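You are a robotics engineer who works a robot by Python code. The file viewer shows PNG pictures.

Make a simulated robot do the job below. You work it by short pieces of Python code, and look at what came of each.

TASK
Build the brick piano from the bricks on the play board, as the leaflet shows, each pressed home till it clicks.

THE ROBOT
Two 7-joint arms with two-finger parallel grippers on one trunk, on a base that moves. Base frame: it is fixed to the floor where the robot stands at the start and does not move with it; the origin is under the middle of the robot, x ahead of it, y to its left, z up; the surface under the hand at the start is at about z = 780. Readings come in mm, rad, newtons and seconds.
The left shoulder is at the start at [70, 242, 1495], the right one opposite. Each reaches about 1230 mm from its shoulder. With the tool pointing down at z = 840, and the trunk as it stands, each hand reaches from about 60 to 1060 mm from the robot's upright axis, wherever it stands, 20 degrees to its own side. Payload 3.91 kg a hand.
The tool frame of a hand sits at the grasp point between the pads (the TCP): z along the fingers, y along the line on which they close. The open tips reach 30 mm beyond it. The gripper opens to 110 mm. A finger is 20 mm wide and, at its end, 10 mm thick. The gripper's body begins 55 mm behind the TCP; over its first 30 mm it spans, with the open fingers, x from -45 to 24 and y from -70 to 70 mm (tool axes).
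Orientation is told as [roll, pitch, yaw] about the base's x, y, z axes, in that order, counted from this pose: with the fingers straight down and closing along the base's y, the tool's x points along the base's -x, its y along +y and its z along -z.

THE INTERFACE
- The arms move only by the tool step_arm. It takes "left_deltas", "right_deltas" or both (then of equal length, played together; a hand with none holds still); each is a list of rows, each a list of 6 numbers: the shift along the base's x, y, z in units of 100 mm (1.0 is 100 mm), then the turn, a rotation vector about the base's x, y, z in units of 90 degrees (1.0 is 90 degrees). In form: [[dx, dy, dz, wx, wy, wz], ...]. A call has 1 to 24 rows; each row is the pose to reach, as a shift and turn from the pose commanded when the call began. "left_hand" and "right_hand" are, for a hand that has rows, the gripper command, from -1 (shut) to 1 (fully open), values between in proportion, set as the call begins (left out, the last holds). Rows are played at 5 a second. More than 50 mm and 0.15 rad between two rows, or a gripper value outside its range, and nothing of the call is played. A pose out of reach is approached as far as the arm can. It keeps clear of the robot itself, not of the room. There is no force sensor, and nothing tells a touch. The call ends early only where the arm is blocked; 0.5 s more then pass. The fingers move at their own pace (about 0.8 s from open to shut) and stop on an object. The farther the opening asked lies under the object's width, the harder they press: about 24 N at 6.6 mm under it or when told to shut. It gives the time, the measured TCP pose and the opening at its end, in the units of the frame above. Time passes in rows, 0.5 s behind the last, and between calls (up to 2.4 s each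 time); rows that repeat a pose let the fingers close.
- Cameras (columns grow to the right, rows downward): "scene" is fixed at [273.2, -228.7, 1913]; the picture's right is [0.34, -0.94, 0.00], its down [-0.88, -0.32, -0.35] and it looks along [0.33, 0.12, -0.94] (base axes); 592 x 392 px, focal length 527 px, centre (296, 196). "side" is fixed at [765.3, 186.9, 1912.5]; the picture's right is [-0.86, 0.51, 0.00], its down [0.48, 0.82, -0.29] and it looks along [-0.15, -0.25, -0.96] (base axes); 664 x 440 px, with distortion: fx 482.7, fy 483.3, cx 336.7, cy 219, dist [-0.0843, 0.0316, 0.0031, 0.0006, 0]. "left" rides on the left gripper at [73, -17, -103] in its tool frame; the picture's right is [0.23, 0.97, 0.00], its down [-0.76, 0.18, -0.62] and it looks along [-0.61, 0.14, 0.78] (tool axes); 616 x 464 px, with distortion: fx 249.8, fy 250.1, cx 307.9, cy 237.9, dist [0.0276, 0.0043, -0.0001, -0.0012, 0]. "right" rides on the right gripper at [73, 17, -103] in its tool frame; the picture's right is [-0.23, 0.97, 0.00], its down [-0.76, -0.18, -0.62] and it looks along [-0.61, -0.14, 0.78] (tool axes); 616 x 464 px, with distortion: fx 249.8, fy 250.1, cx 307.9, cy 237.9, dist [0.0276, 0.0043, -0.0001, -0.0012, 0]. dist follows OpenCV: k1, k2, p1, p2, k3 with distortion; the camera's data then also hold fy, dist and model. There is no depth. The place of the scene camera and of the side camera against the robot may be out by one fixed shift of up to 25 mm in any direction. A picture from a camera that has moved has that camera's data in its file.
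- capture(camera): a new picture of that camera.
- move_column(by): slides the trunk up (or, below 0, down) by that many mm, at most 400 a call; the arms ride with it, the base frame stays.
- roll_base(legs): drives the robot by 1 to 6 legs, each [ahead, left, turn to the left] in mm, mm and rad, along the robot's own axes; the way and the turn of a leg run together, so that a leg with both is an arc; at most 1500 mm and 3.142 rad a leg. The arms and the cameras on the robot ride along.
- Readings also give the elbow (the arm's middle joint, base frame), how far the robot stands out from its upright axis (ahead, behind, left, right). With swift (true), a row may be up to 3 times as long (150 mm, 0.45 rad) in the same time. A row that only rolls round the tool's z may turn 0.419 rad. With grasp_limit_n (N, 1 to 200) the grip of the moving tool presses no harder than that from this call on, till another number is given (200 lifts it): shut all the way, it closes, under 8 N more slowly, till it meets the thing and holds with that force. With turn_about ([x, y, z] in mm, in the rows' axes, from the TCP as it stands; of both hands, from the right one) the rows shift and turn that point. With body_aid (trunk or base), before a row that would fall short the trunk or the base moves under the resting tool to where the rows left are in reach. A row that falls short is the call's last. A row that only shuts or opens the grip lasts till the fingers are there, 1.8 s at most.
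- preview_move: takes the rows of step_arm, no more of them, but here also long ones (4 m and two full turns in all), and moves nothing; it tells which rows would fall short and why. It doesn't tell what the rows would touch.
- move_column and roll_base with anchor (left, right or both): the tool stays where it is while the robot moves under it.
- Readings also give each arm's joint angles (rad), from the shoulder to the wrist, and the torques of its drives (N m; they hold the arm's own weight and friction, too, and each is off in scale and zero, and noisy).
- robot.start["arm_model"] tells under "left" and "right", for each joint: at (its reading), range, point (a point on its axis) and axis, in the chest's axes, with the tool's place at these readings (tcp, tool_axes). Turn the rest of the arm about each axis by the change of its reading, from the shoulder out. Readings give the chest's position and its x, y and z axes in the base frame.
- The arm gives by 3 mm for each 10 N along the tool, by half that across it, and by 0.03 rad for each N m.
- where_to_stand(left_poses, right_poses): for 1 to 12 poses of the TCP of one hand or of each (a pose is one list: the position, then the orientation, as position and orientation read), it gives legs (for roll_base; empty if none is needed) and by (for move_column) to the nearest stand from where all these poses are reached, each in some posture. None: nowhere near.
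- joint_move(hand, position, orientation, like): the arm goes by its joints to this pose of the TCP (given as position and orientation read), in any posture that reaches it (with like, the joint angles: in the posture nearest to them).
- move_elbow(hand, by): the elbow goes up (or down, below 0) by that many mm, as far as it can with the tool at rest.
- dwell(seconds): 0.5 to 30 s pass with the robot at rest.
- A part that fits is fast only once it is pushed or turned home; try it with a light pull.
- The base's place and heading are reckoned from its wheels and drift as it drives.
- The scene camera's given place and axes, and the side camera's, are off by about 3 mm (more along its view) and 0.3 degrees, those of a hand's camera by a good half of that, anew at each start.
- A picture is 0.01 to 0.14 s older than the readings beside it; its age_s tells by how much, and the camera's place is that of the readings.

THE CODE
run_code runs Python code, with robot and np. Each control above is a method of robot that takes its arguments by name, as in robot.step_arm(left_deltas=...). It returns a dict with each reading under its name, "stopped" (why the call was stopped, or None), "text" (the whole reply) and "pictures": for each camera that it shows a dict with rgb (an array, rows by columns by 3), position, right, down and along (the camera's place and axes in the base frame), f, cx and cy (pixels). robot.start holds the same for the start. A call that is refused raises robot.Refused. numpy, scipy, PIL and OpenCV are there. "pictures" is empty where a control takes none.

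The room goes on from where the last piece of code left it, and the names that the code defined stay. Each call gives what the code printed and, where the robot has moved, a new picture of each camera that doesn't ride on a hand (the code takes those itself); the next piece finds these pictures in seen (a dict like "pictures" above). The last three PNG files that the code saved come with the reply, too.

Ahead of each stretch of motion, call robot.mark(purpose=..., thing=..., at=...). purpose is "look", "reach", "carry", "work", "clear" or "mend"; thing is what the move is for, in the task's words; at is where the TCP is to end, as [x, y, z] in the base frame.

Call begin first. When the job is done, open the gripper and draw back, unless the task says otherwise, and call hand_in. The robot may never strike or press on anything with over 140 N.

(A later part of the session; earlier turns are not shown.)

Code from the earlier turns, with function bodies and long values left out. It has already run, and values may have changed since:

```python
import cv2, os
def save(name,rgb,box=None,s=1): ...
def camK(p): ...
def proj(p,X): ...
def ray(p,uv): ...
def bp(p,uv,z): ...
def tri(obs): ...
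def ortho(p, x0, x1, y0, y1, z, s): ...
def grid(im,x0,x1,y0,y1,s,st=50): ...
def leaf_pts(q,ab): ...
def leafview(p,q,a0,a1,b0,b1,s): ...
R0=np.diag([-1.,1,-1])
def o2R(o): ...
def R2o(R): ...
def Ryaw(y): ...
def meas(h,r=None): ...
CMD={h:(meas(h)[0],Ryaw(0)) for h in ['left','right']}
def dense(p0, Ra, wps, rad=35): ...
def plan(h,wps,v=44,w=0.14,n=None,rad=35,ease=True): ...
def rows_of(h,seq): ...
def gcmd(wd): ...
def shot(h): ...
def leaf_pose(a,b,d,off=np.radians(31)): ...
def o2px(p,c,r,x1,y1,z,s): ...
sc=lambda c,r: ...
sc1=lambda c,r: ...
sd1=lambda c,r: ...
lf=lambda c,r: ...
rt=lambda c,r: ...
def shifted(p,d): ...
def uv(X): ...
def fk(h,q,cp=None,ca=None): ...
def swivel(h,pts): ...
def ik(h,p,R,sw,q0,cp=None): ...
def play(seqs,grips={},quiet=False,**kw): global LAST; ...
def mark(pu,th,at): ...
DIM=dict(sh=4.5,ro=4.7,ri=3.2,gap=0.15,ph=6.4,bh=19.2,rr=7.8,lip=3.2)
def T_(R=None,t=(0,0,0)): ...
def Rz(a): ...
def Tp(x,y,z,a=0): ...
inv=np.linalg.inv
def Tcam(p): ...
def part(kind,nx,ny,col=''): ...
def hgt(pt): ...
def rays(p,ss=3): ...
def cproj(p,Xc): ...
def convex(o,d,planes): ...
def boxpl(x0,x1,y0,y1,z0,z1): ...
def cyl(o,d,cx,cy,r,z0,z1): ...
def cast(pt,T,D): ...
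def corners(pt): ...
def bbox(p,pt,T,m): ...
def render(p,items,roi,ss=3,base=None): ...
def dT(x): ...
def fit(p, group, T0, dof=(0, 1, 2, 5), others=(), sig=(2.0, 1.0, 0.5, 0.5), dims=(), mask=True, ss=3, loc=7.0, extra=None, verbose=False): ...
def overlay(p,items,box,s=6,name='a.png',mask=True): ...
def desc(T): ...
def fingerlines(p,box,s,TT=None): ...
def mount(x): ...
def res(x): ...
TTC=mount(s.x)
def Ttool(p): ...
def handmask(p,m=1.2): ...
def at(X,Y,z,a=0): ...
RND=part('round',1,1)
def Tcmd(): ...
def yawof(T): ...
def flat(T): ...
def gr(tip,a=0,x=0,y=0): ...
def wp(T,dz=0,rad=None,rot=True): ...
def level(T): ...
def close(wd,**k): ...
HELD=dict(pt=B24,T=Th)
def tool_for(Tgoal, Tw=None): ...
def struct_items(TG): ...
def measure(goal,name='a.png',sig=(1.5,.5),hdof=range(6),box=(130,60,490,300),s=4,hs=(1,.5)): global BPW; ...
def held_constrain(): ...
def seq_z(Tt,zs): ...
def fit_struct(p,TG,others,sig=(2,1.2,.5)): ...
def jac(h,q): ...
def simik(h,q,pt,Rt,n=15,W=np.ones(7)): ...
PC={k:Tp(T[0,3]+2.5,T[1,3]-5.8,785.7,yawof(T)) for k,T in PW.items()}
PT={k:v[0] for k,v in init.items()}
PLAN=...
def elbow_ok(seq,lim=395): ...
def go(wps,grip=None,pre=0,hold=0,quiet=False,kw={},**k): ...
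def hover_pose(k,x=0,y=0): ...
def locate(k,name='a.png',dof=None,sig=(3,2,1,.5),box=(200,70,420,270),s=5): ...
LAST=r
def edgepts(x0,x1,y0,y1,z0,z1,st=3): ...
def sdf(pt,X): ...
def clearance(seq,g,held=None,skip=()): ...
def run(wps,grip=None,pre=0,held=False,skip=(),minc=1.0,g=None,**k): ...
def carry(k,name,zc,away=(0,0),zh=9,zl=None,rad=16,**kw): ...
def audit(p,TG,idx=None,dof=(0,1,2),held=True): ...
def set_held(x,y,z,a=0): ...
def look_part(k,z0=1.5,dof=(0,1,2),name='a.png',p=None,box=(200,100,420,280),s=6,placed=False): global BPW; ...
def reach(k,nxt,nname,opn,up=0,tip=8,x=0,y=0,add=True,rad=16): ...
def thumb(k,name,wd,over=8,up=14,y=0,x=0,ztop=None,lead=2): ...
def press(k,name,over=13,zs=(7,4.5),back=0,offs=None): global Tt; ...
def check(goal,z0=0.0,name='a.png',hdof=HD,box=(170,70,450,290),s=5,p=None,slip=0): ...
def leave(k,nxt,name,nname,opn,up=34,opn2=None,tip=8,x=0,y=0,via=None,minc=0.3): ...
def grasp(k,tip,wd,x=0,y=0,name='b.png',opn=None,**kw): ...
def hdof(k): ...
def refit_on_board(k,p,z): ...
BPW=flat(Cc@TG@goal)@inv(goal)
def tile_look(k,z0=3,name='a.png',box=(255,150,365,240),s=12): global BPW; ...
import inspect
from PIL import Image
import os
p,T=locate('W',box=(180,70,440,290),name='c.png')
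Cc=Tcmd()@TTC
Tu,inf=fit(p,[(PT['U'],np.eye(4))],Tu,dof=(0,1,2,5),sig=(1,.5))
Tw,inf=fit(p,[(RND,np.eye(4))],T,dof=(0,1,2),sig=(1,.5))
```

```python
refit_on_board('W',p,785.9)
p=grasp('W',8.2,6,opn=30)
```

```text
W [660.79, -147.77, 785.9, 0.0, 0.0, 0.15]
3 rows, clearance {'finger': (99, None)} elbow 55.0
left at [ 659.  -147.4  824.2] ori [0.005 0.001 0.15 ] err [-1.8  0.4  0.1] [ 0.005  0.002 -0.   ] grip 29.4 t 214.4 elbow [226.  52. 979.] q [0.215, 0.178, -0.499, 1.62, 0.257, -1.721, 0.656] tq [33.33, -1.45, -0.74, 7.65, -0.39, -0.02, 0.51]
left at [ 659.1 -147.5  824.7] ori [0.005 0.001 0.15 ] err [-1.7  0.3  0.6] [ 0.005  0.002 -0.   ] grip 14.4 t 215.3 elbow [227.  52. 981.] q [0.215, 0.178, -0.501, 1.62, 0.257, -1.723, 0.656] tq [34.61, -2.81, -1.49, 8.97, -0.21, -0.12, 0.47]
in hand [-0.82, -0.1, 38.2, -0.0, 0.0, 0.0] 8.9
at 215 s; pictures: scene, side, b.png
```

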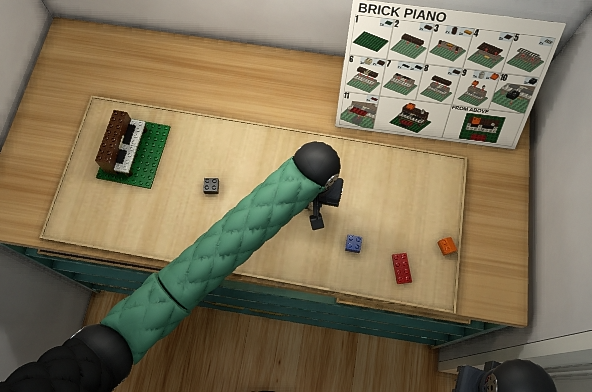

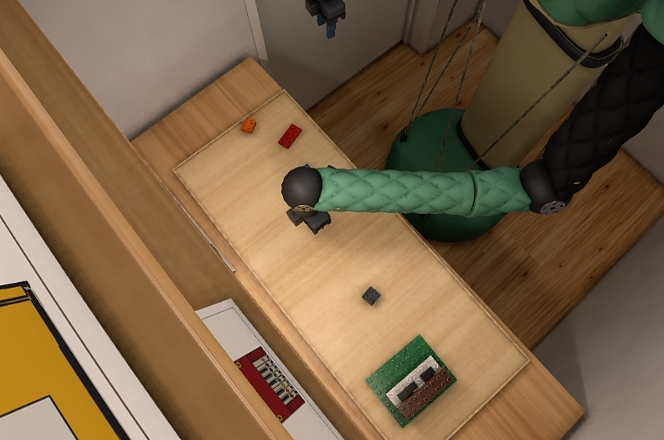

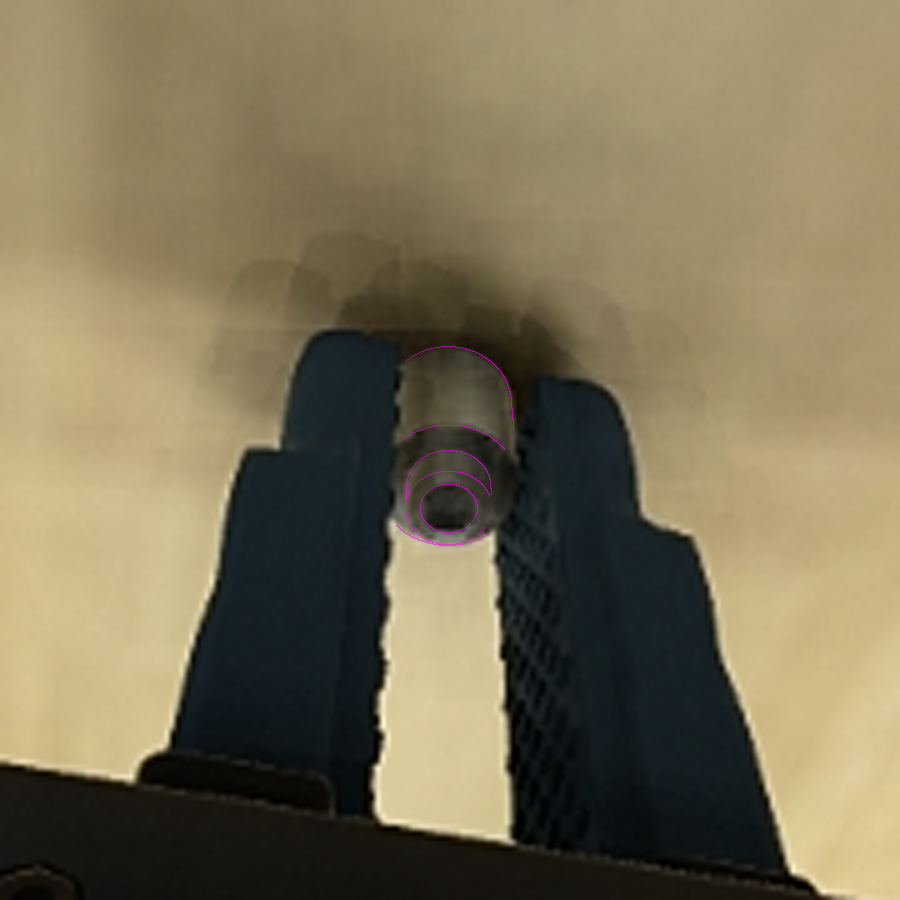

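```python
carry('W','white round brick',28)
goal=PLAN['W'][0]; E,p,TG=measure(goal,hdof=(0,1))
T3,inf=fit(p,[(RND,np.eye(4))],HELD['T'],others=struct_items(TG),dof=(0,1,2),sig=(1,.5)); print(desc(inv(TTC@T3)@inv(T_(R0))),inf['sd'])
```

```text
15 rows, clearance {'finger': (12.7, 'S16', 14), 'part': (4.5, 'S16', 14)} elbow 292.0
left at [683.1 310.8 906.1] ori [-0.002  0.     0.139] err [-0.5 -0.3  1.7] [-0.002 -0.     0.001] grip 14.4 t 219.4 elbow [ 228.  294. 1064.] q [0.166, 0.625, -0.08, 1.581, 0.635, -1.695, 0.211] tq [32.7, 19.15, 3.67, 6.54, -0.4, 0.04, 0.48]
held [-0.87, 0.16, 38.2, -0.0, 0.0, 0.0] 12.8 plate [648.38, 282.48, 786.18, 0.0012, 0.0012, 0.1379] 10.1
part vs seat [-0.35, -0.51, 9.62, -0.0012, -0.0012, -0.0003]
[-1.91, -0.22, 40.17, -0.0, 0.0, 0.0] [0.08608612 0.04915072 0.15031406]
at 219 s; pictures: scene, side, a.png
```

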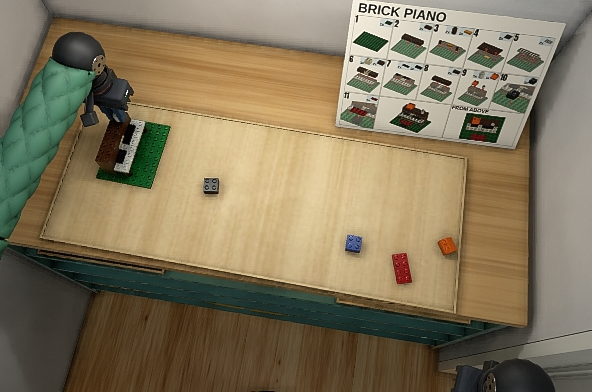

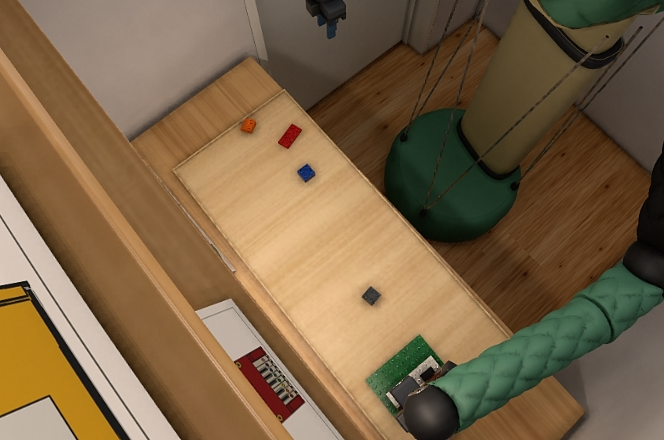

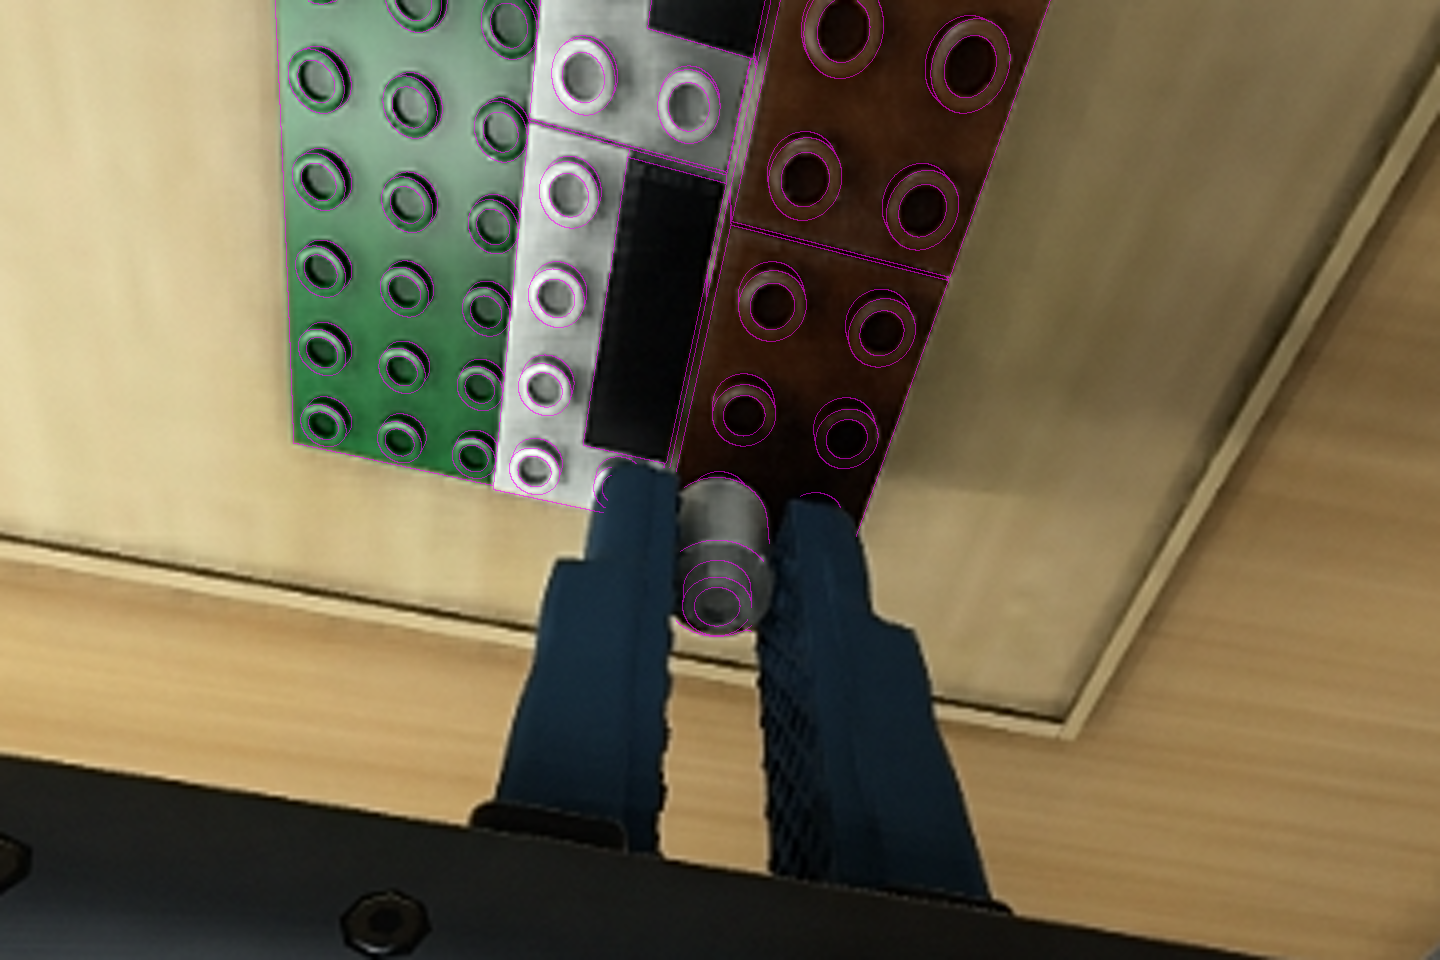

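```python
audit(p,TG,idx=[13,14,15,16],dof=(2,))
set_held(-0.85,-0.05,38.2)
press('W','white round brick',over=9.5,back=-1)
E,p,TG=check(goal,0,hdof=(0,1),box=(220,100,420,260),s=7)
```

```text
part 13 tile off its seat by ([-0.0, -0.0, -0.24, -0.0, 0.0, 0.0], array([0.05], dtype=float32))
part 14 tile off its seat by ([0.0, 0.0, -0.16, -0.0, 0.0, 0.0], array([0.05], dtype=float32))
part 15 brick off its seat by ([-0.0, -0.0, -0.04, -0.0, 0.0, 0.0], array([0.02], dtype=float32))
part 16 brick off its seat by ([-0.0, -0.0, 0.19, -0.0, 0.0, 0.0], array([0.02], dtype=float32))
left at [682.  312.6 895.3] ori [-0.002  0.     0.139] err [-2.   1.1  1.5] [-0.002 -0.     0.001] grip 14.5 t 222.2 elbow [ 226.  290. 1066.] q [0.162, 0.621, -0.084, 1.569, 0.632, -1.679, 0.206] tq [33.87, 18.53, 2.56, 6.51, -0.36, 0.05, 0.4]
held [0.15, 1.25, 35.0, -0.0021, 0.0158, -0.0024] 12.9 plate [648.91, 282.42, 786.86, 0.0021, -0.0158, 0.1403] 10.8
height if centred 0.83 free [0.31, -1.12, 0.83, 0.0, 0.0, 0.0]
at 222 s; pictures: scene, side, a.png
```

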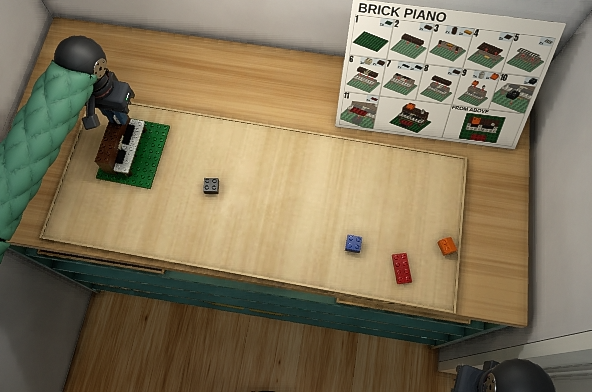

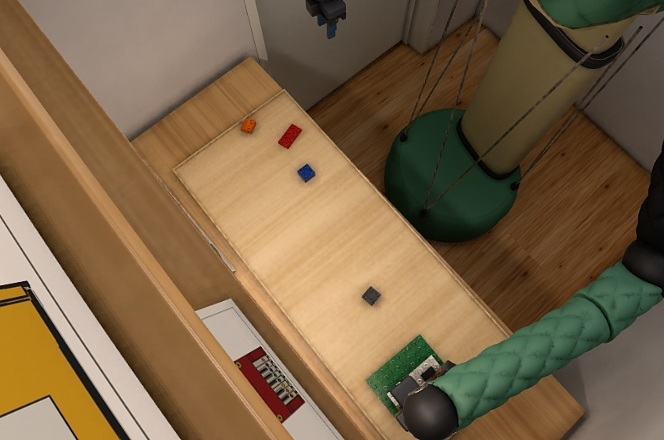

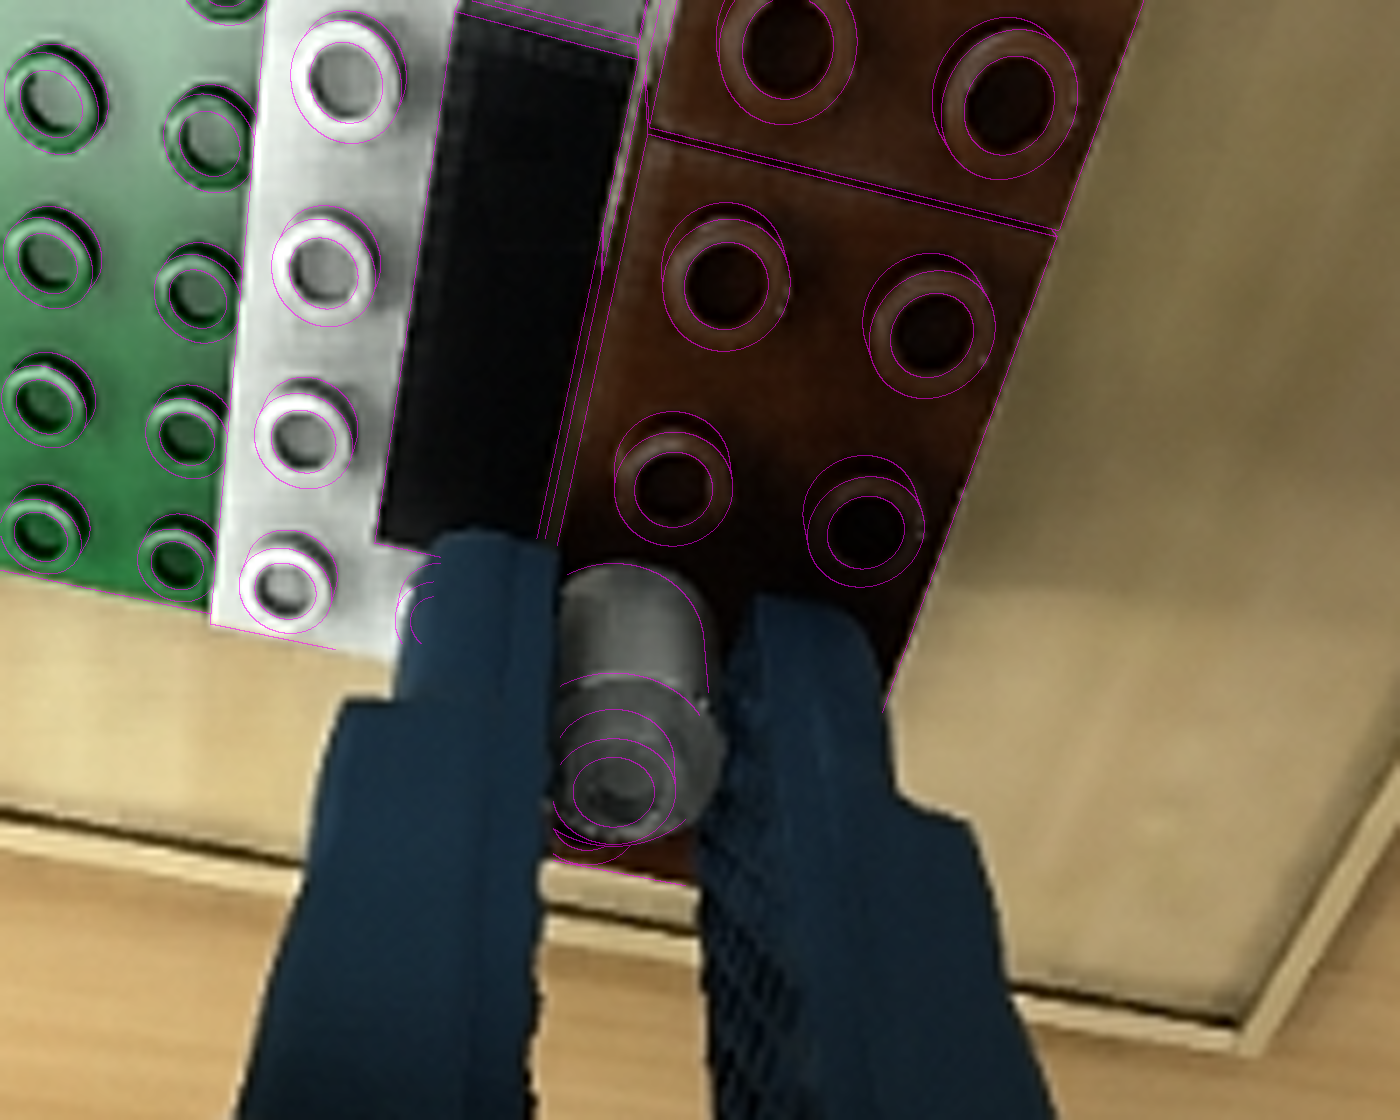

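```python
box=(280,165,340,235); s=14
q=dict(p); g=np.asarray(p['rgb']).astype(float); q['rgb']=np.clip(255*(g/160)**0.7,0,255).astype(np.uint8)
im0=overlay(q,struct_items(TG)+[(RND,TG@goal)],box,s,None,mask=False)
raw=cv2.resize(q['rgb'][box[1]:box[3],box[0]:box[2]],None,fx=s,fy=s,interpolation=cv2.INTER_CUBIC)
Image.fromarray(np.hstack([raw,im0])).save('a.png'); print(desc(inv(TTC@TG@goal)@inv(T_(R0))))
```

```text
[0.46, 0.12, 35.83, -0.0021, 0.0158, -0.0024]
at 222 s; pictures: a.png
```

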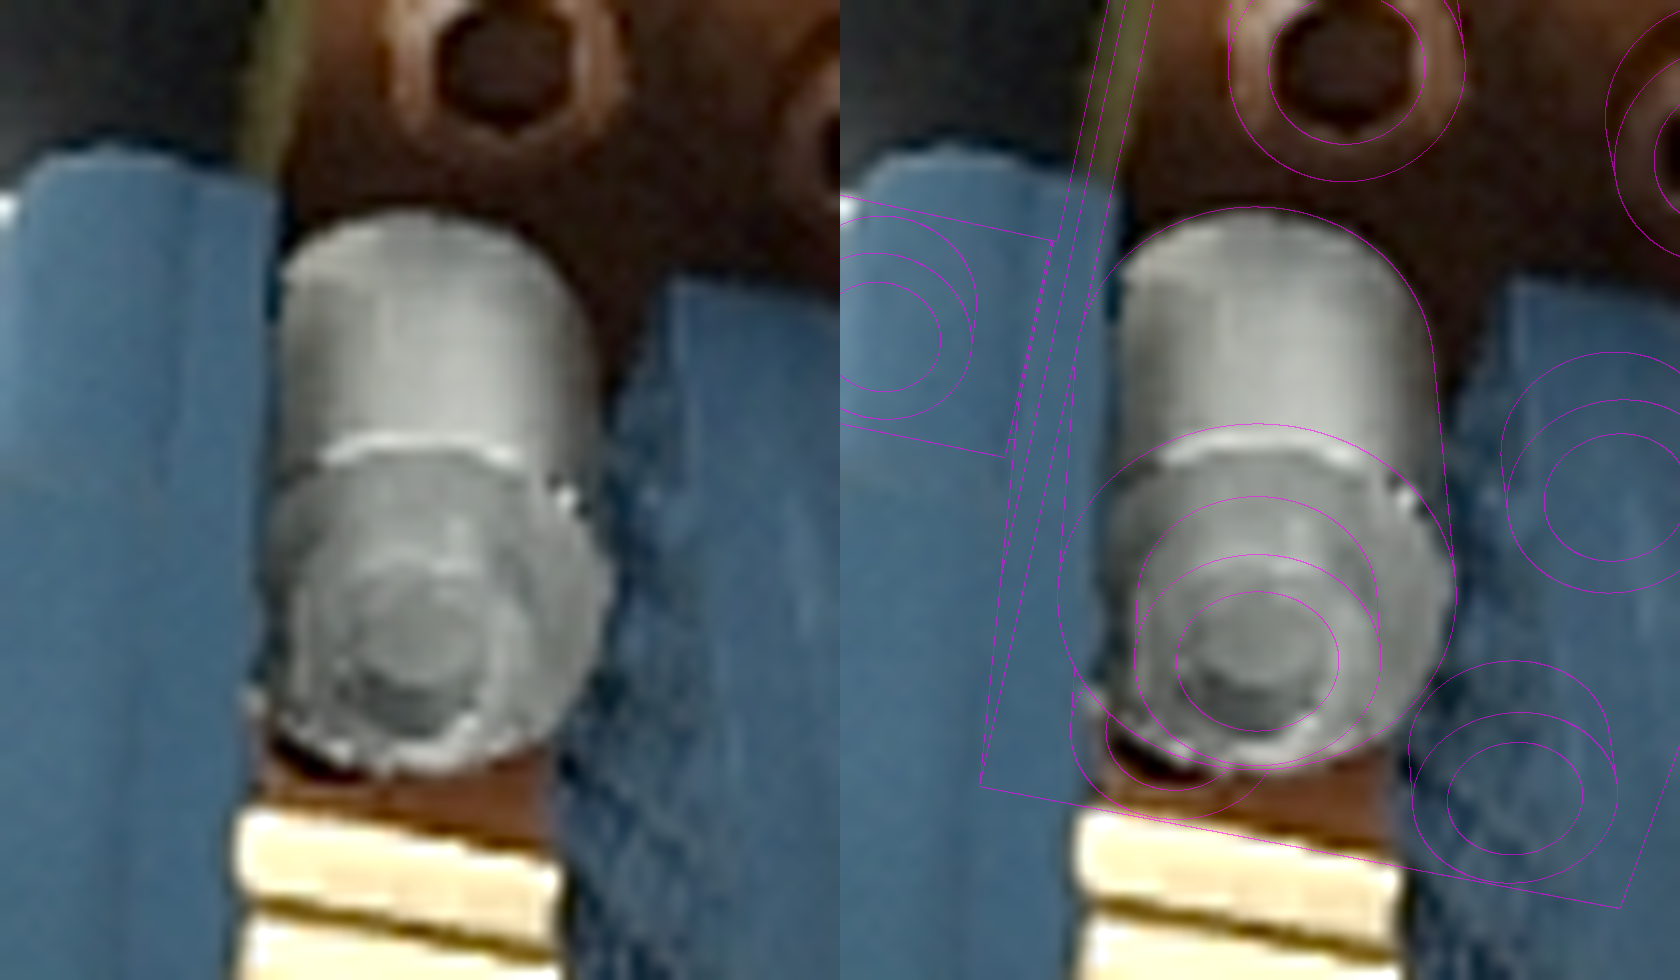

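```python
print([j['range'] for j in robot.start['arm_model']['left']['joints']] if 'joints' in robot.start['arm_model']['left'] else robot.start['arm_model']['left'].keys())
print(PT['O'])
def predict(seq,q=None):
    q=np.array(LAST['left_joint angles']) if q is None else q; q0=np.array(LAST['left_joint angles']); off=fk('left',q0)[0]-meas('left')[0]; out=[]
    for p_,R_ in seq:
        q=simik('left',q,p_+off,R_,n=2); out.append((q.copy(),uv(fk('left',q)[2][3])[0]))
    return out
for a in (np.pi/2,-np.pi/2):
    Hh=level(PC['O']@gr(hgt(PT['O'])+26,a)); s=plan('left',[wp(Tcmd(),34,16,False),wp(Hh)]); o=predict(s); print(a,len(s),o[-1][0].round(2),o[-1][1])
    r=robot.preview_move(left_deltas=rows_of('left',s)); print(r['text'][:600])
```

```text
dict_keys(['at', 'range', 'point', 'axis', 'slides', 'tcp', 'tool_axes'])
{'kind': 'slope', 'nx': 2, 'ny': 2, 'col': ''}
1.5707963267948966 20 [ 0.21 -0.53 -0.24  1.29 -0.45 -1.65  2.55] [ 154. -295. 1050.]
every row is in reach
-1.5707963267948966 20 [ 0.51 -0.09 -0.92  1.29  0.35 -1.68 -0.03] [ 333. -118. 1038.]
every row is in reach
at 222 s; pictures: scene, side
```

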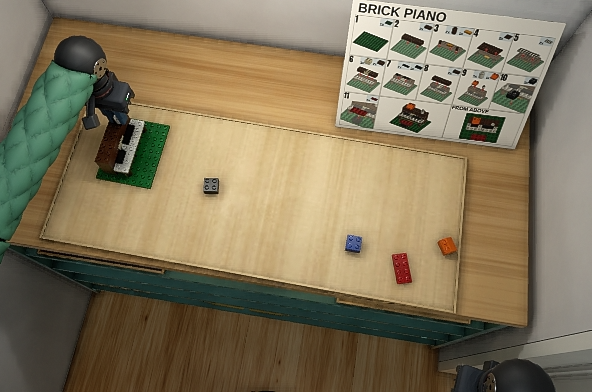

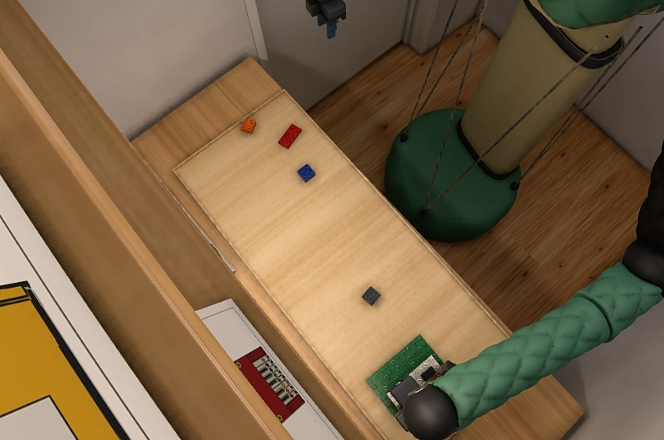

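```python
print(np.round(robot.start['arm_model']['left']['range'],2))
save_cmd=CMD['left']
for a in (np.pi/2,-np.pi/2):
    Hh=level(PC['O']@gr(hgt(PT['O'])+26,a)); Ts=level(BPW@PLAN['O'][0]@gr(8,a))
    s=plan('left',[wp(Tcmd(),34,16,False),wp(Hh,0,1),wp(Ts,30,1),wp(Ts)]); o=predict(s); print(a,len(s),o[-1][0].round(2),o[-1][1])
print(LAST['right_elbow'],LAST['right_position'],LAST['left_elbow'])
```

```text
[[-1.15  2.97]
 [-0.4   2.57]
 [-2.57  2.57]
 [ 0.03  2.51]
 [-2.86  2.86]
 [-2.01  2.01]
 [-3.    3.  ]]
1.5707963267948966 38 [ 0.07  0.28  0.31  1.72  0.25 -1.87  1.44] [162. 148. 979.]
-1.5707963267948966 38 [ 0.16  1.03 -0.52  1.72  0.98 -1.37 -1.04] [ 217.  440. 1207.]
[-92.8, -627.4, 1003.2] [389.2, -533.2, 930.5] [177.4, 321.9, 1066.3]
at 222 s; pictures: none, as the robot has not moved
```

```python
play({'left':seq_z(Tcmd(),[-1.8])})
leave('W','O','white round brick','orange slope brick',44,up=34)
p,T=locate('O',box=(180,70,440,290),name='c.png'); save('b.png',p['rgb'],s=2)
```

```text
left at [682.7 311.9 893.3] ori [-0.002  0.002  0.139] err [-1.3  0.4  1.3] [-0.002  0.002  0.001] grip 14.4 t 223.2 elbow [ 226.  288. 1063.] q [0.164, 0.62, -0.086, 1.564, 0.63, -1.676, 0.206] tq [33.88, 18.46, 3.04, 6.87, -0.26, 0.09, 0.38]
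20 rows, clearance {'finger': (5.7, 'S16', 0)} elbow 293.0
left at [ 671.7 -450.9  864.9] ori [ 1.000e-03 -1.000e-03  2.198e+00] err [-0.1 -0.   2.3] [ 0.     0.001 -0.003] grip 43.5 t 229.0 elbow [ 297. -143. 1021.] q [0.431, -0.143, -0.785, 1.314, 0.208, -1.712, 3.002] tq [40.96, -14.77, -1.85, 7.42, -0.34, 0.08, 0.38]
O was [671.76, -450.85, 787.41, 0.0, 0.0, 0.6299] now [671.81, -451.15, 785.17, 0.0, 0.0, 0.6921] 7.4 [0.01 0.04 0.09 0.  ]
at 229 s; pictures: scene, side, c.png, b.png
```

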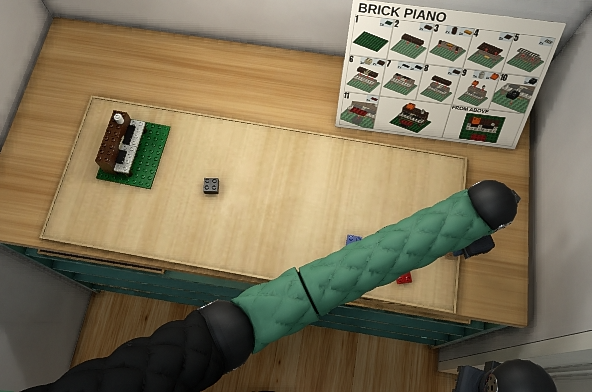

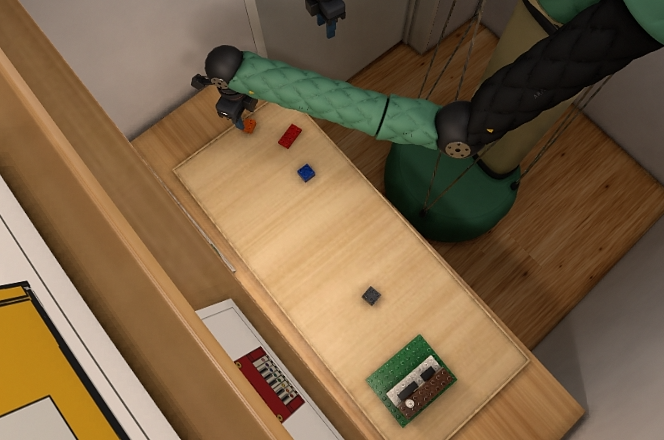

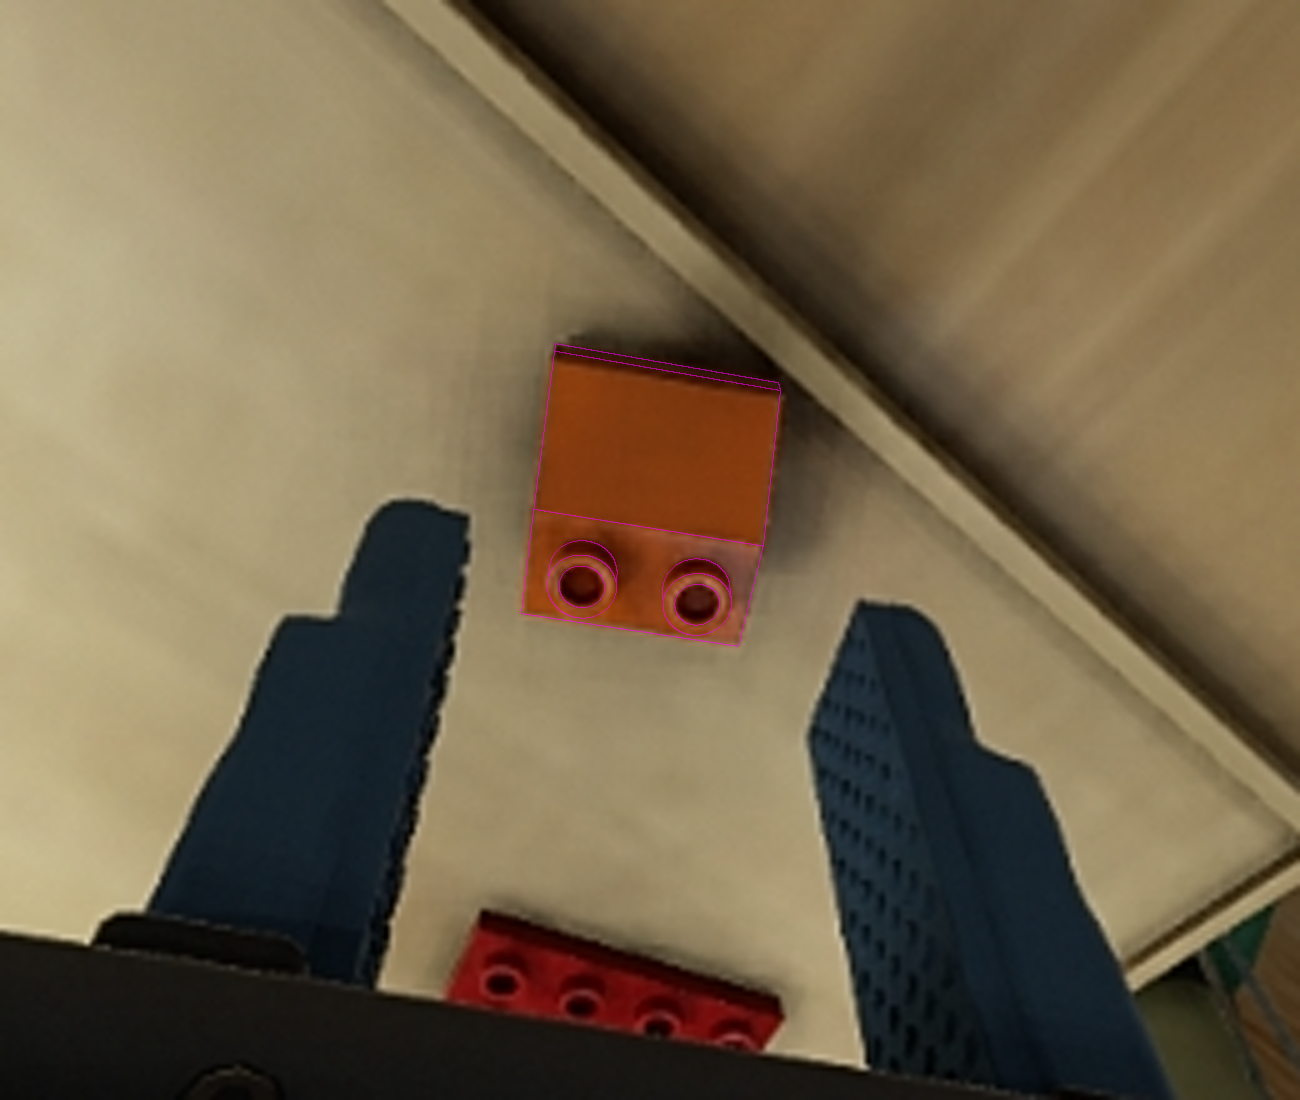

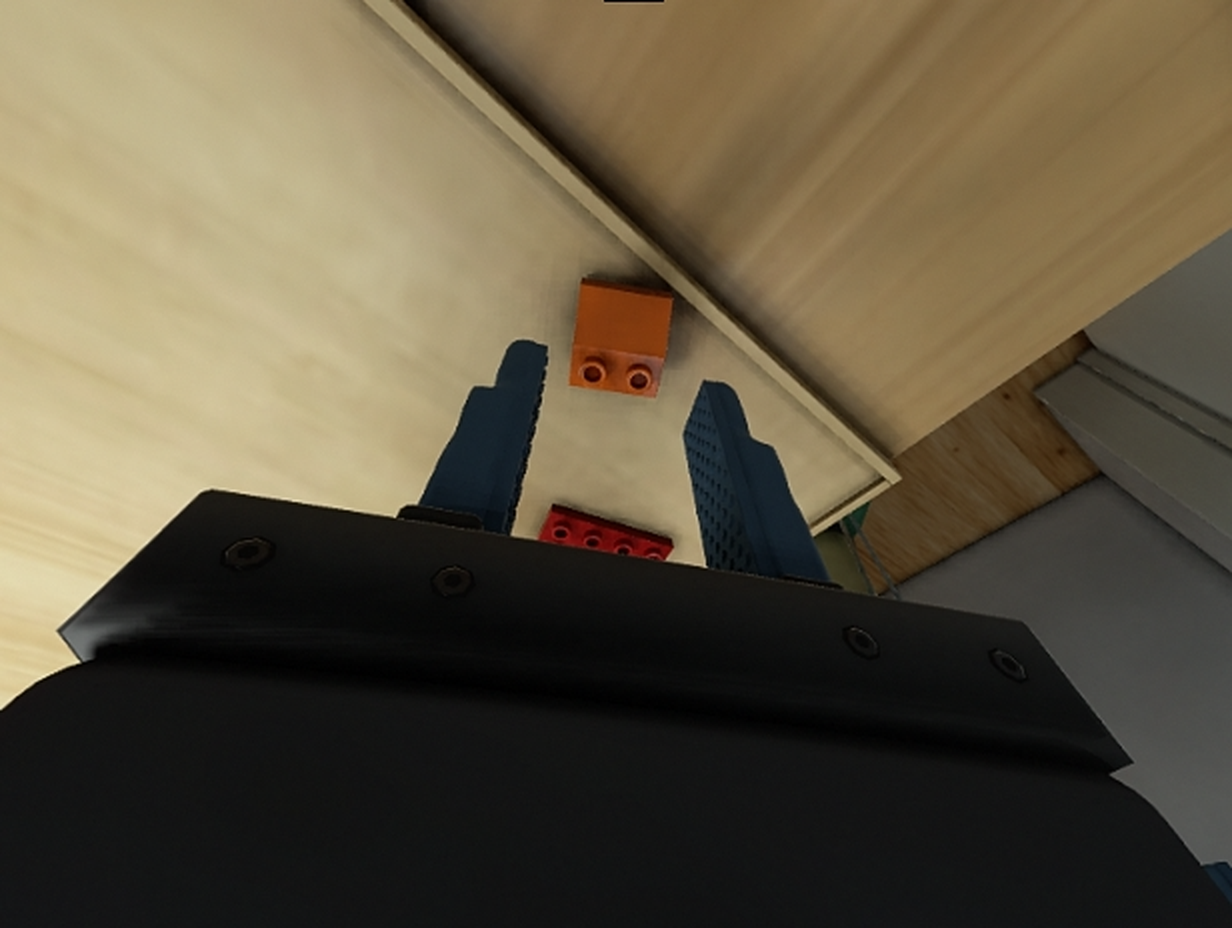

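```python
Cc=Tcmd()@TTC
def ray(u,v):
    K=np.array([[249.8,0,307.9],[0,250.1,237.9],[0,0,1]]); xy=cv2.undistortPoints(np.array([[[u,v]]],float),K,np.array([0.0276,0.0043,-0.0001,-0.0012,0]))[0,0]
    return Cc[:3,:3]@np.r_[xy,1]
def onz(u,v,z):
    d=ray(u,v); return Cc[:3,3]+d*(z-Cc[2,3])/d[2]
save('a.png',p['rgb'],(400,200,470,280),14); save('b.png',p['rgb'],(300,110,380,190),14)
print(Cc[:3,3])
```

```text
[ 727.26377017 -497.71275612  963.52197975]
at 229 s; pictures: a.png, b.png
```

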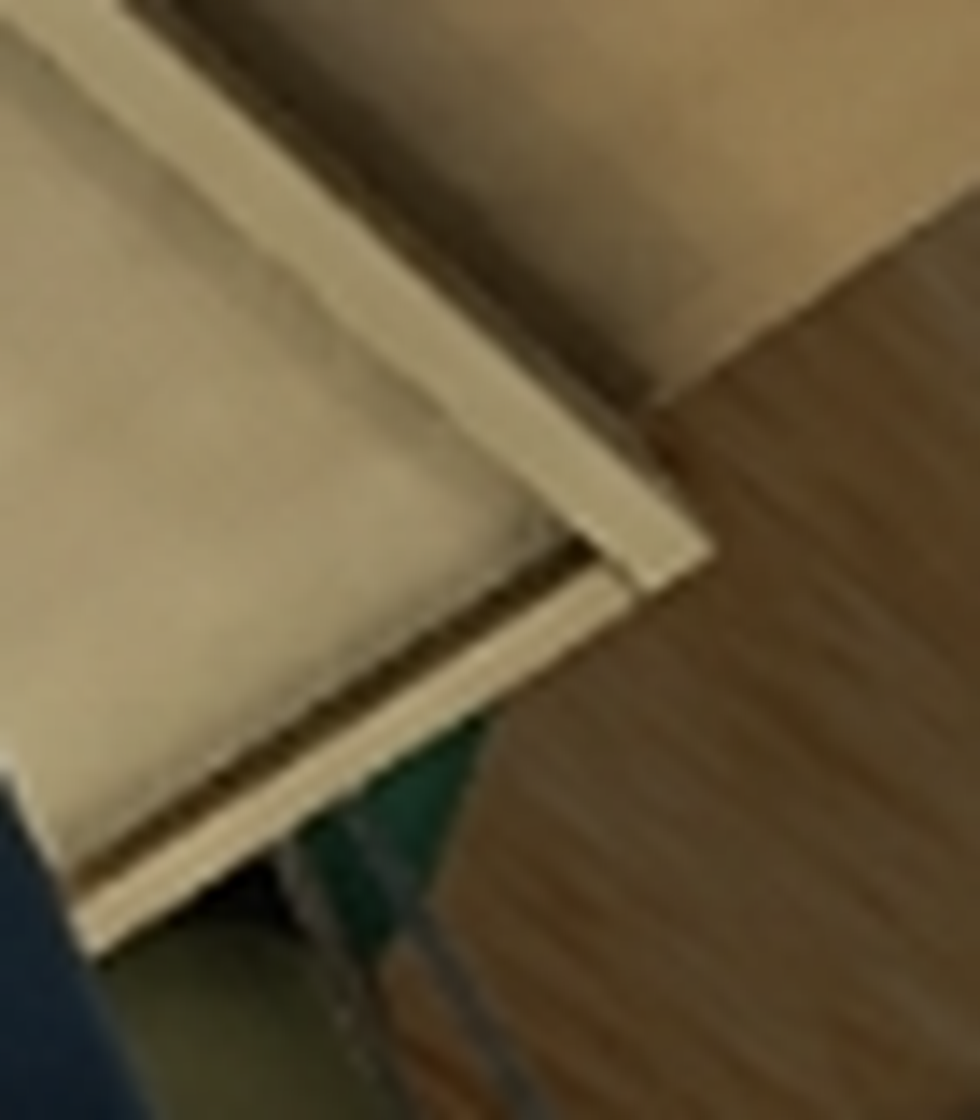

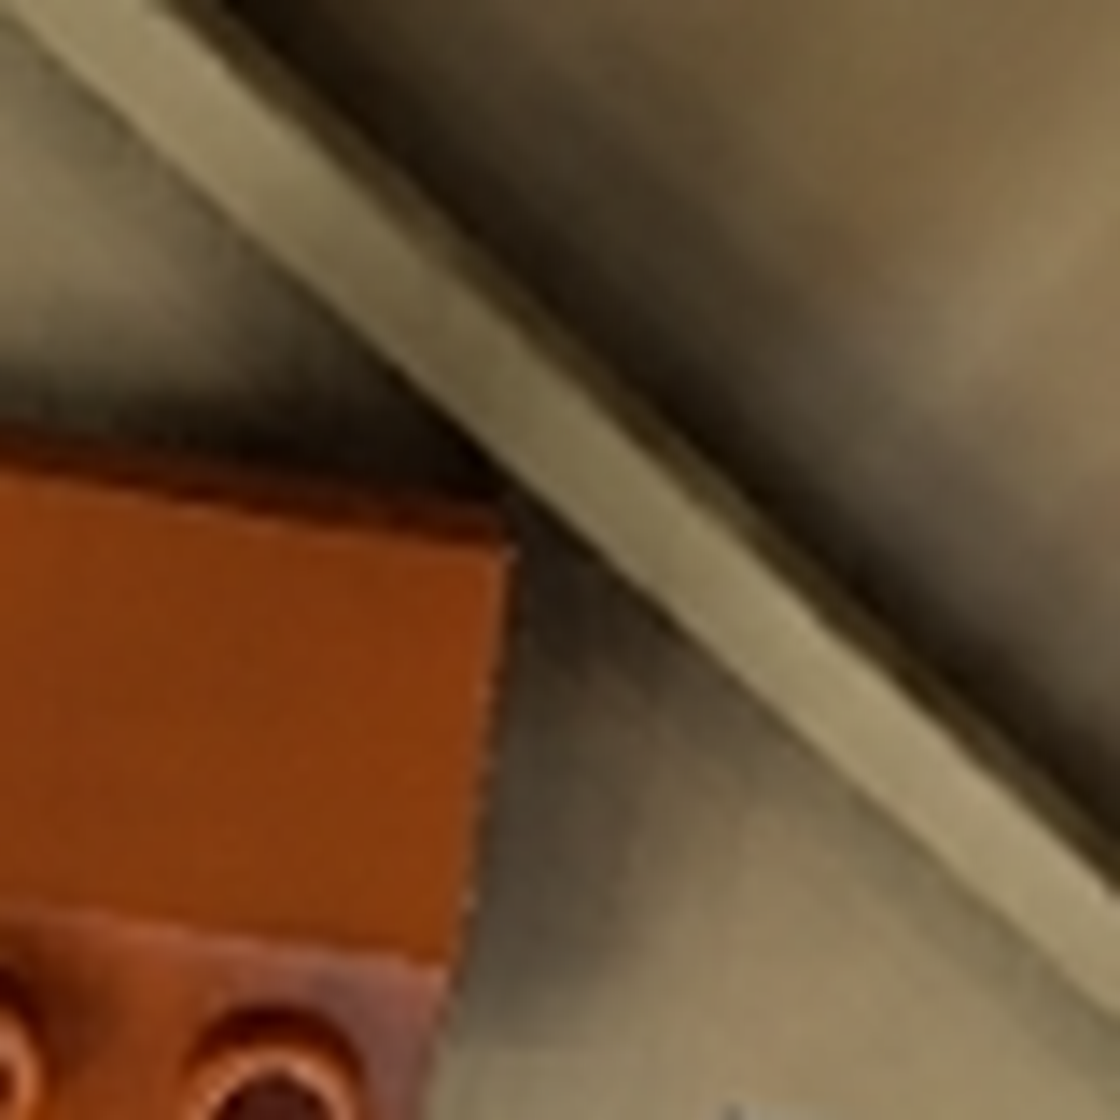

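```python
z0=785.2; px=lambda x,y,o:(o[0]+x/14-.5,o[1]+y/14-.5)
b=onz(*px(330,690,(400,200)),z0); n=np.array([np.cos(.15),np.sin(.15),0])
for h in (2,3,4,5,6,8): print(h,(onz(*px(345,727,(400,200)),z0+h)-b)@n)
for P in [(100,90),(500,460),(900,820)]:
    print(np.round(inv(PC['O'])@np.r_[onz(*px(*P,(300,110)),z0+4),1],1))
import re
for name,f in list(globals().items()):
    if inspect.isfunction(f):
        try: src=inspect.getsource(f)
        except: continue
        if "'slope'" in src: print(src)
```

```text
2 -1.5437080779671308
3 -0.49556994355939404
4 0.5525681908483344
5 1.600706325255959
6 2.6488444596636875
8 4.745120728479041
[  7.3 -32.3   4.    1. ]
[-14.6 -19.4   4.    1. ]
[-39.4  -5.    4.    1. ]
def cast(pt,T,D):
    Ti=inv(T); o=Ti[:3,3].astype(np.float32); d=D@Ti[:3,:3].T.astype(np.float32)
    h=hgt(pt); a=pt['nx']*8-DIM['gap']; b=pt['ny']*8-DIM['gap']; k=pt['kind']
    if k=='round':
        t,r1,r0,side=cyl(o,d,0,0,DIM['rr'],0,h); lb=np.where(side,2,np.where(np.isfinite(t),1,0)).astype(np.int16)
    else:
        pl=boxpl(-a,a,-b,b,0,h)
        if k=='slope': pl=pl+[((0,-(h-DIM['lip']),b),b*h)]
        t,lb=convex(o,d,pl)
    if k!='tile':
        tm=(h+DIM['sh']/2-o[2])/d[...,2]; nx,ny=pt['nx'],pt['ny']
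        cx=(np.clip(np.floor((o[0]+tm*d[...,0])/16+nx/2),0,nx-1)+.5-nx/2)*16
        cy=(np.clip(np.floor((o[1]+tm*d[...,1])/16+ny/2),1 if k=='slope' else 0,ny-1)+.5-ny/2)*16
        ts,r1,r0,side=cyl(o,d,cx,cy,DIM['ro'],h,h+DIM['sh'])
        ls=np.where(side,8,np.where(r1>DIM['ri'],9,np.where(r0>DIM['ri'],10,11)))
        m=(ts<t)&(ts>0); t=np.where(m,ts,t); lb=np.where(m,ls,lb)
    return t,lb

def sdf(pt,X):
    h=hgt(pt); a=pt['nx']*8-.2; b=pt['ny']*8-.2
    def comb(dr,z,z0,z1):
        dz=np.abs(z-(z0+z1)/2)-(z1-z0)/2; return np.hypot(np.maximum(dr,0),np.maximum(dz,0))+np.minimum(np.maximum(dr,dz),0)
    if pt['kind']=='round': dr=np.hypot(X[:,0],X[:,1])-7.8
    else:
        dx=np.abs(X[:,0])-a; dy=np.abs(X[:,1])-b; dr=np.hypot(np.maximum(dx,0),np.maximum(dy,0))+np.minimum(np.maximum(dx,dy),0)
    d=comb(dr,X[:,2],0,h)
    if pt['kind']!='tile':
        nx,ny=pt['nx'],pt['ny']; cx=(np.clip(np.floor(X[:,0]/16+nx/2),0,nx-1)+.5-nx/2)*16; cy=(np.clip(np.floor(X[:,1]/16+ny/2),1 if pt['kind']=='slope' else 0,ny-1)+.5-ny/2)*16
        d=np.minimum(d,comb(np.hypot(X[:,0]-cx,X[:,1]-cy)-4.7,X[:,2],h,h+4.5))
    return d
at 229 s; pictures: none, as the robot has not moved
```

```python
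print(DIM)
res=[]
for lip in (3.2,4.5,5.5,6.4,7.2,8):
    DIM['lip']=lip; T2,inf=fit(p,[(PT['O'],np.eye(4))],T,dof=(0,1,2,5),sig=(1,.5)); print(lip,desc(Cc@T2),inf['rms']); res.append((inf['rms'],lip,T2))
_,DIM['lip'],T2=min(res,key=lambda r:r[0]); overlay(p,[(PT['O'],T2)],(270,125,350,210),12,'a.png'); PC['O']=flat(Cc@T2)
Tg=level(PC['O']@gr(8,np.pi/2,0,1)); s=plan('left',[wp(Tg,20,8),wp(Tg)],v=16); print(robot.preview_move(left_deltas=rows_of('left',s))['text'])
```

```text
{'sh': 4.4, 'ro': 4.7, 'ri': 3.1, 'gap': 0.22, 'ph': 6.4, 'bh': 19.2, 'rr': 7.8, 'lip': 3.2}
3.2 [671.57, -450.92, 784.53, 0.0, 0.0, 0.6924] 7.4
4.5 [671.64, -450.98, 784.74, 0.0, 0.0, 0.6923] 6.9
5.5 [671.75, -451.08, 785.0, 0.0, 0.0, 0.6933] 6.5
6.4 [671.93, -451.23, 785.43, 0.0, 0.0, 0.6943] 6.2
7.2 [672.06, -451.34, 785.69, 0.0, 0.0, 0.6945] 6.2
8 [672.33, -451.58, 786.35, 0.0, 0.0, 0.695] 6.4
left hand would fall short: row 1, 2, 3 (row 1: the arm would meet the robot's body; short by 5.0 mm and 0.017 rad; another posture of the arm reaches the last pose; with body_aid the robot looks for a place from which the rows are in reach)
at 229 s; pictures: scene, side, a.png
```

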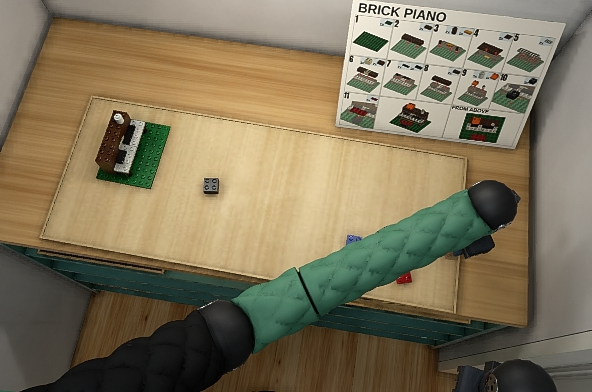

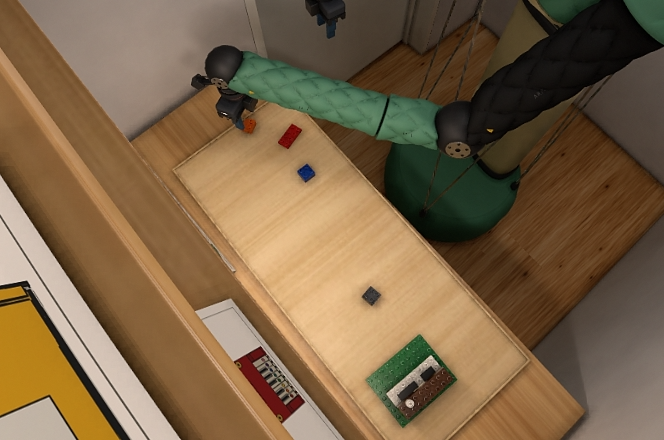

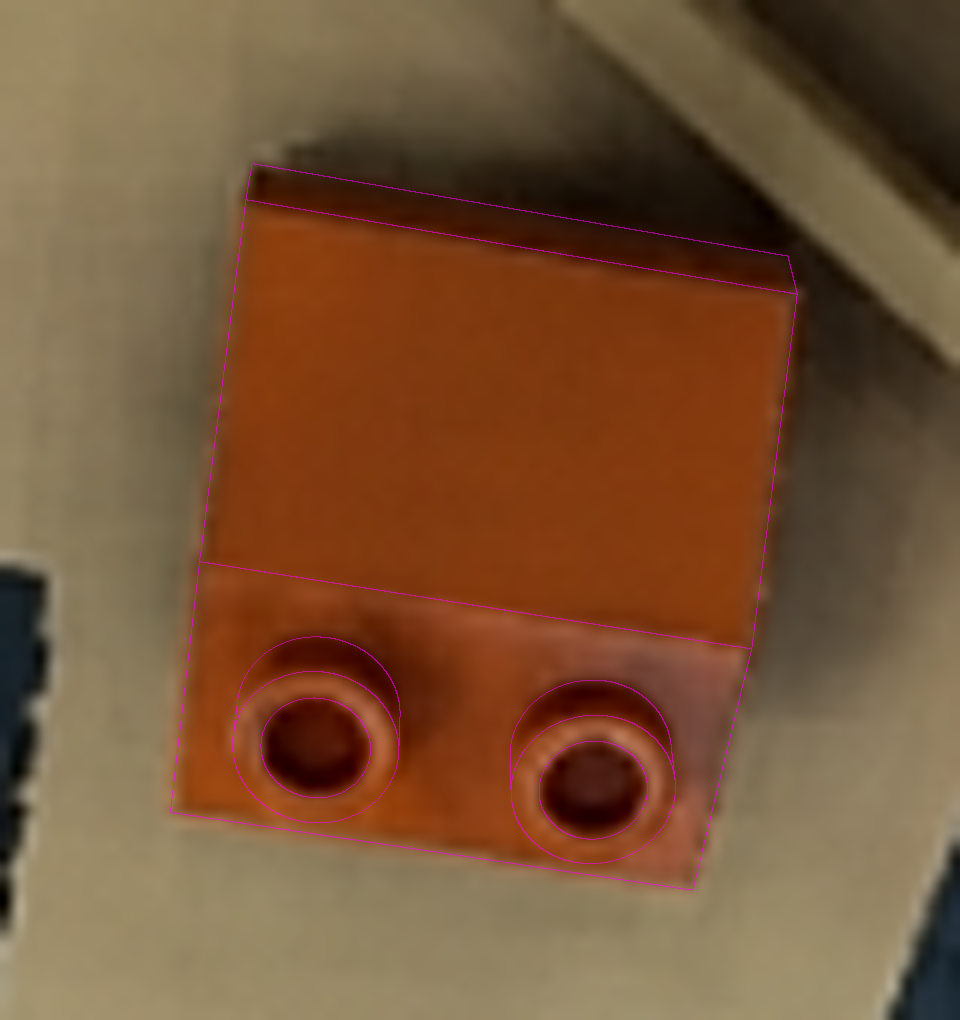

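```python
for d in (0.03,0.05,0.065,0.08,0.1,0.13):
    Tg=level(PC['O']@gr(8,np.pi/2-d,0,1)); s=plan('left',[wp(Tg,20,8),wp(Tg)],v=16); print(d,robot.preview_move(left_deltas=rows_of('left',s))['text'][:200])
```

```text
0.03 left hand would fall short: row 2, 3 (row 2: the arm would meet the robot's body; short by 8.0 mm and 0.0 rad; another posture of the arm reaches the last pose; with body_aid the robot looks for a pla
0.05 every row is in reach
0.065 every row is in reach
0.08 every row is in reach
0.1 every row is in reach
0.13 every row is in reach
at 229 s; pictures: scene, side
```

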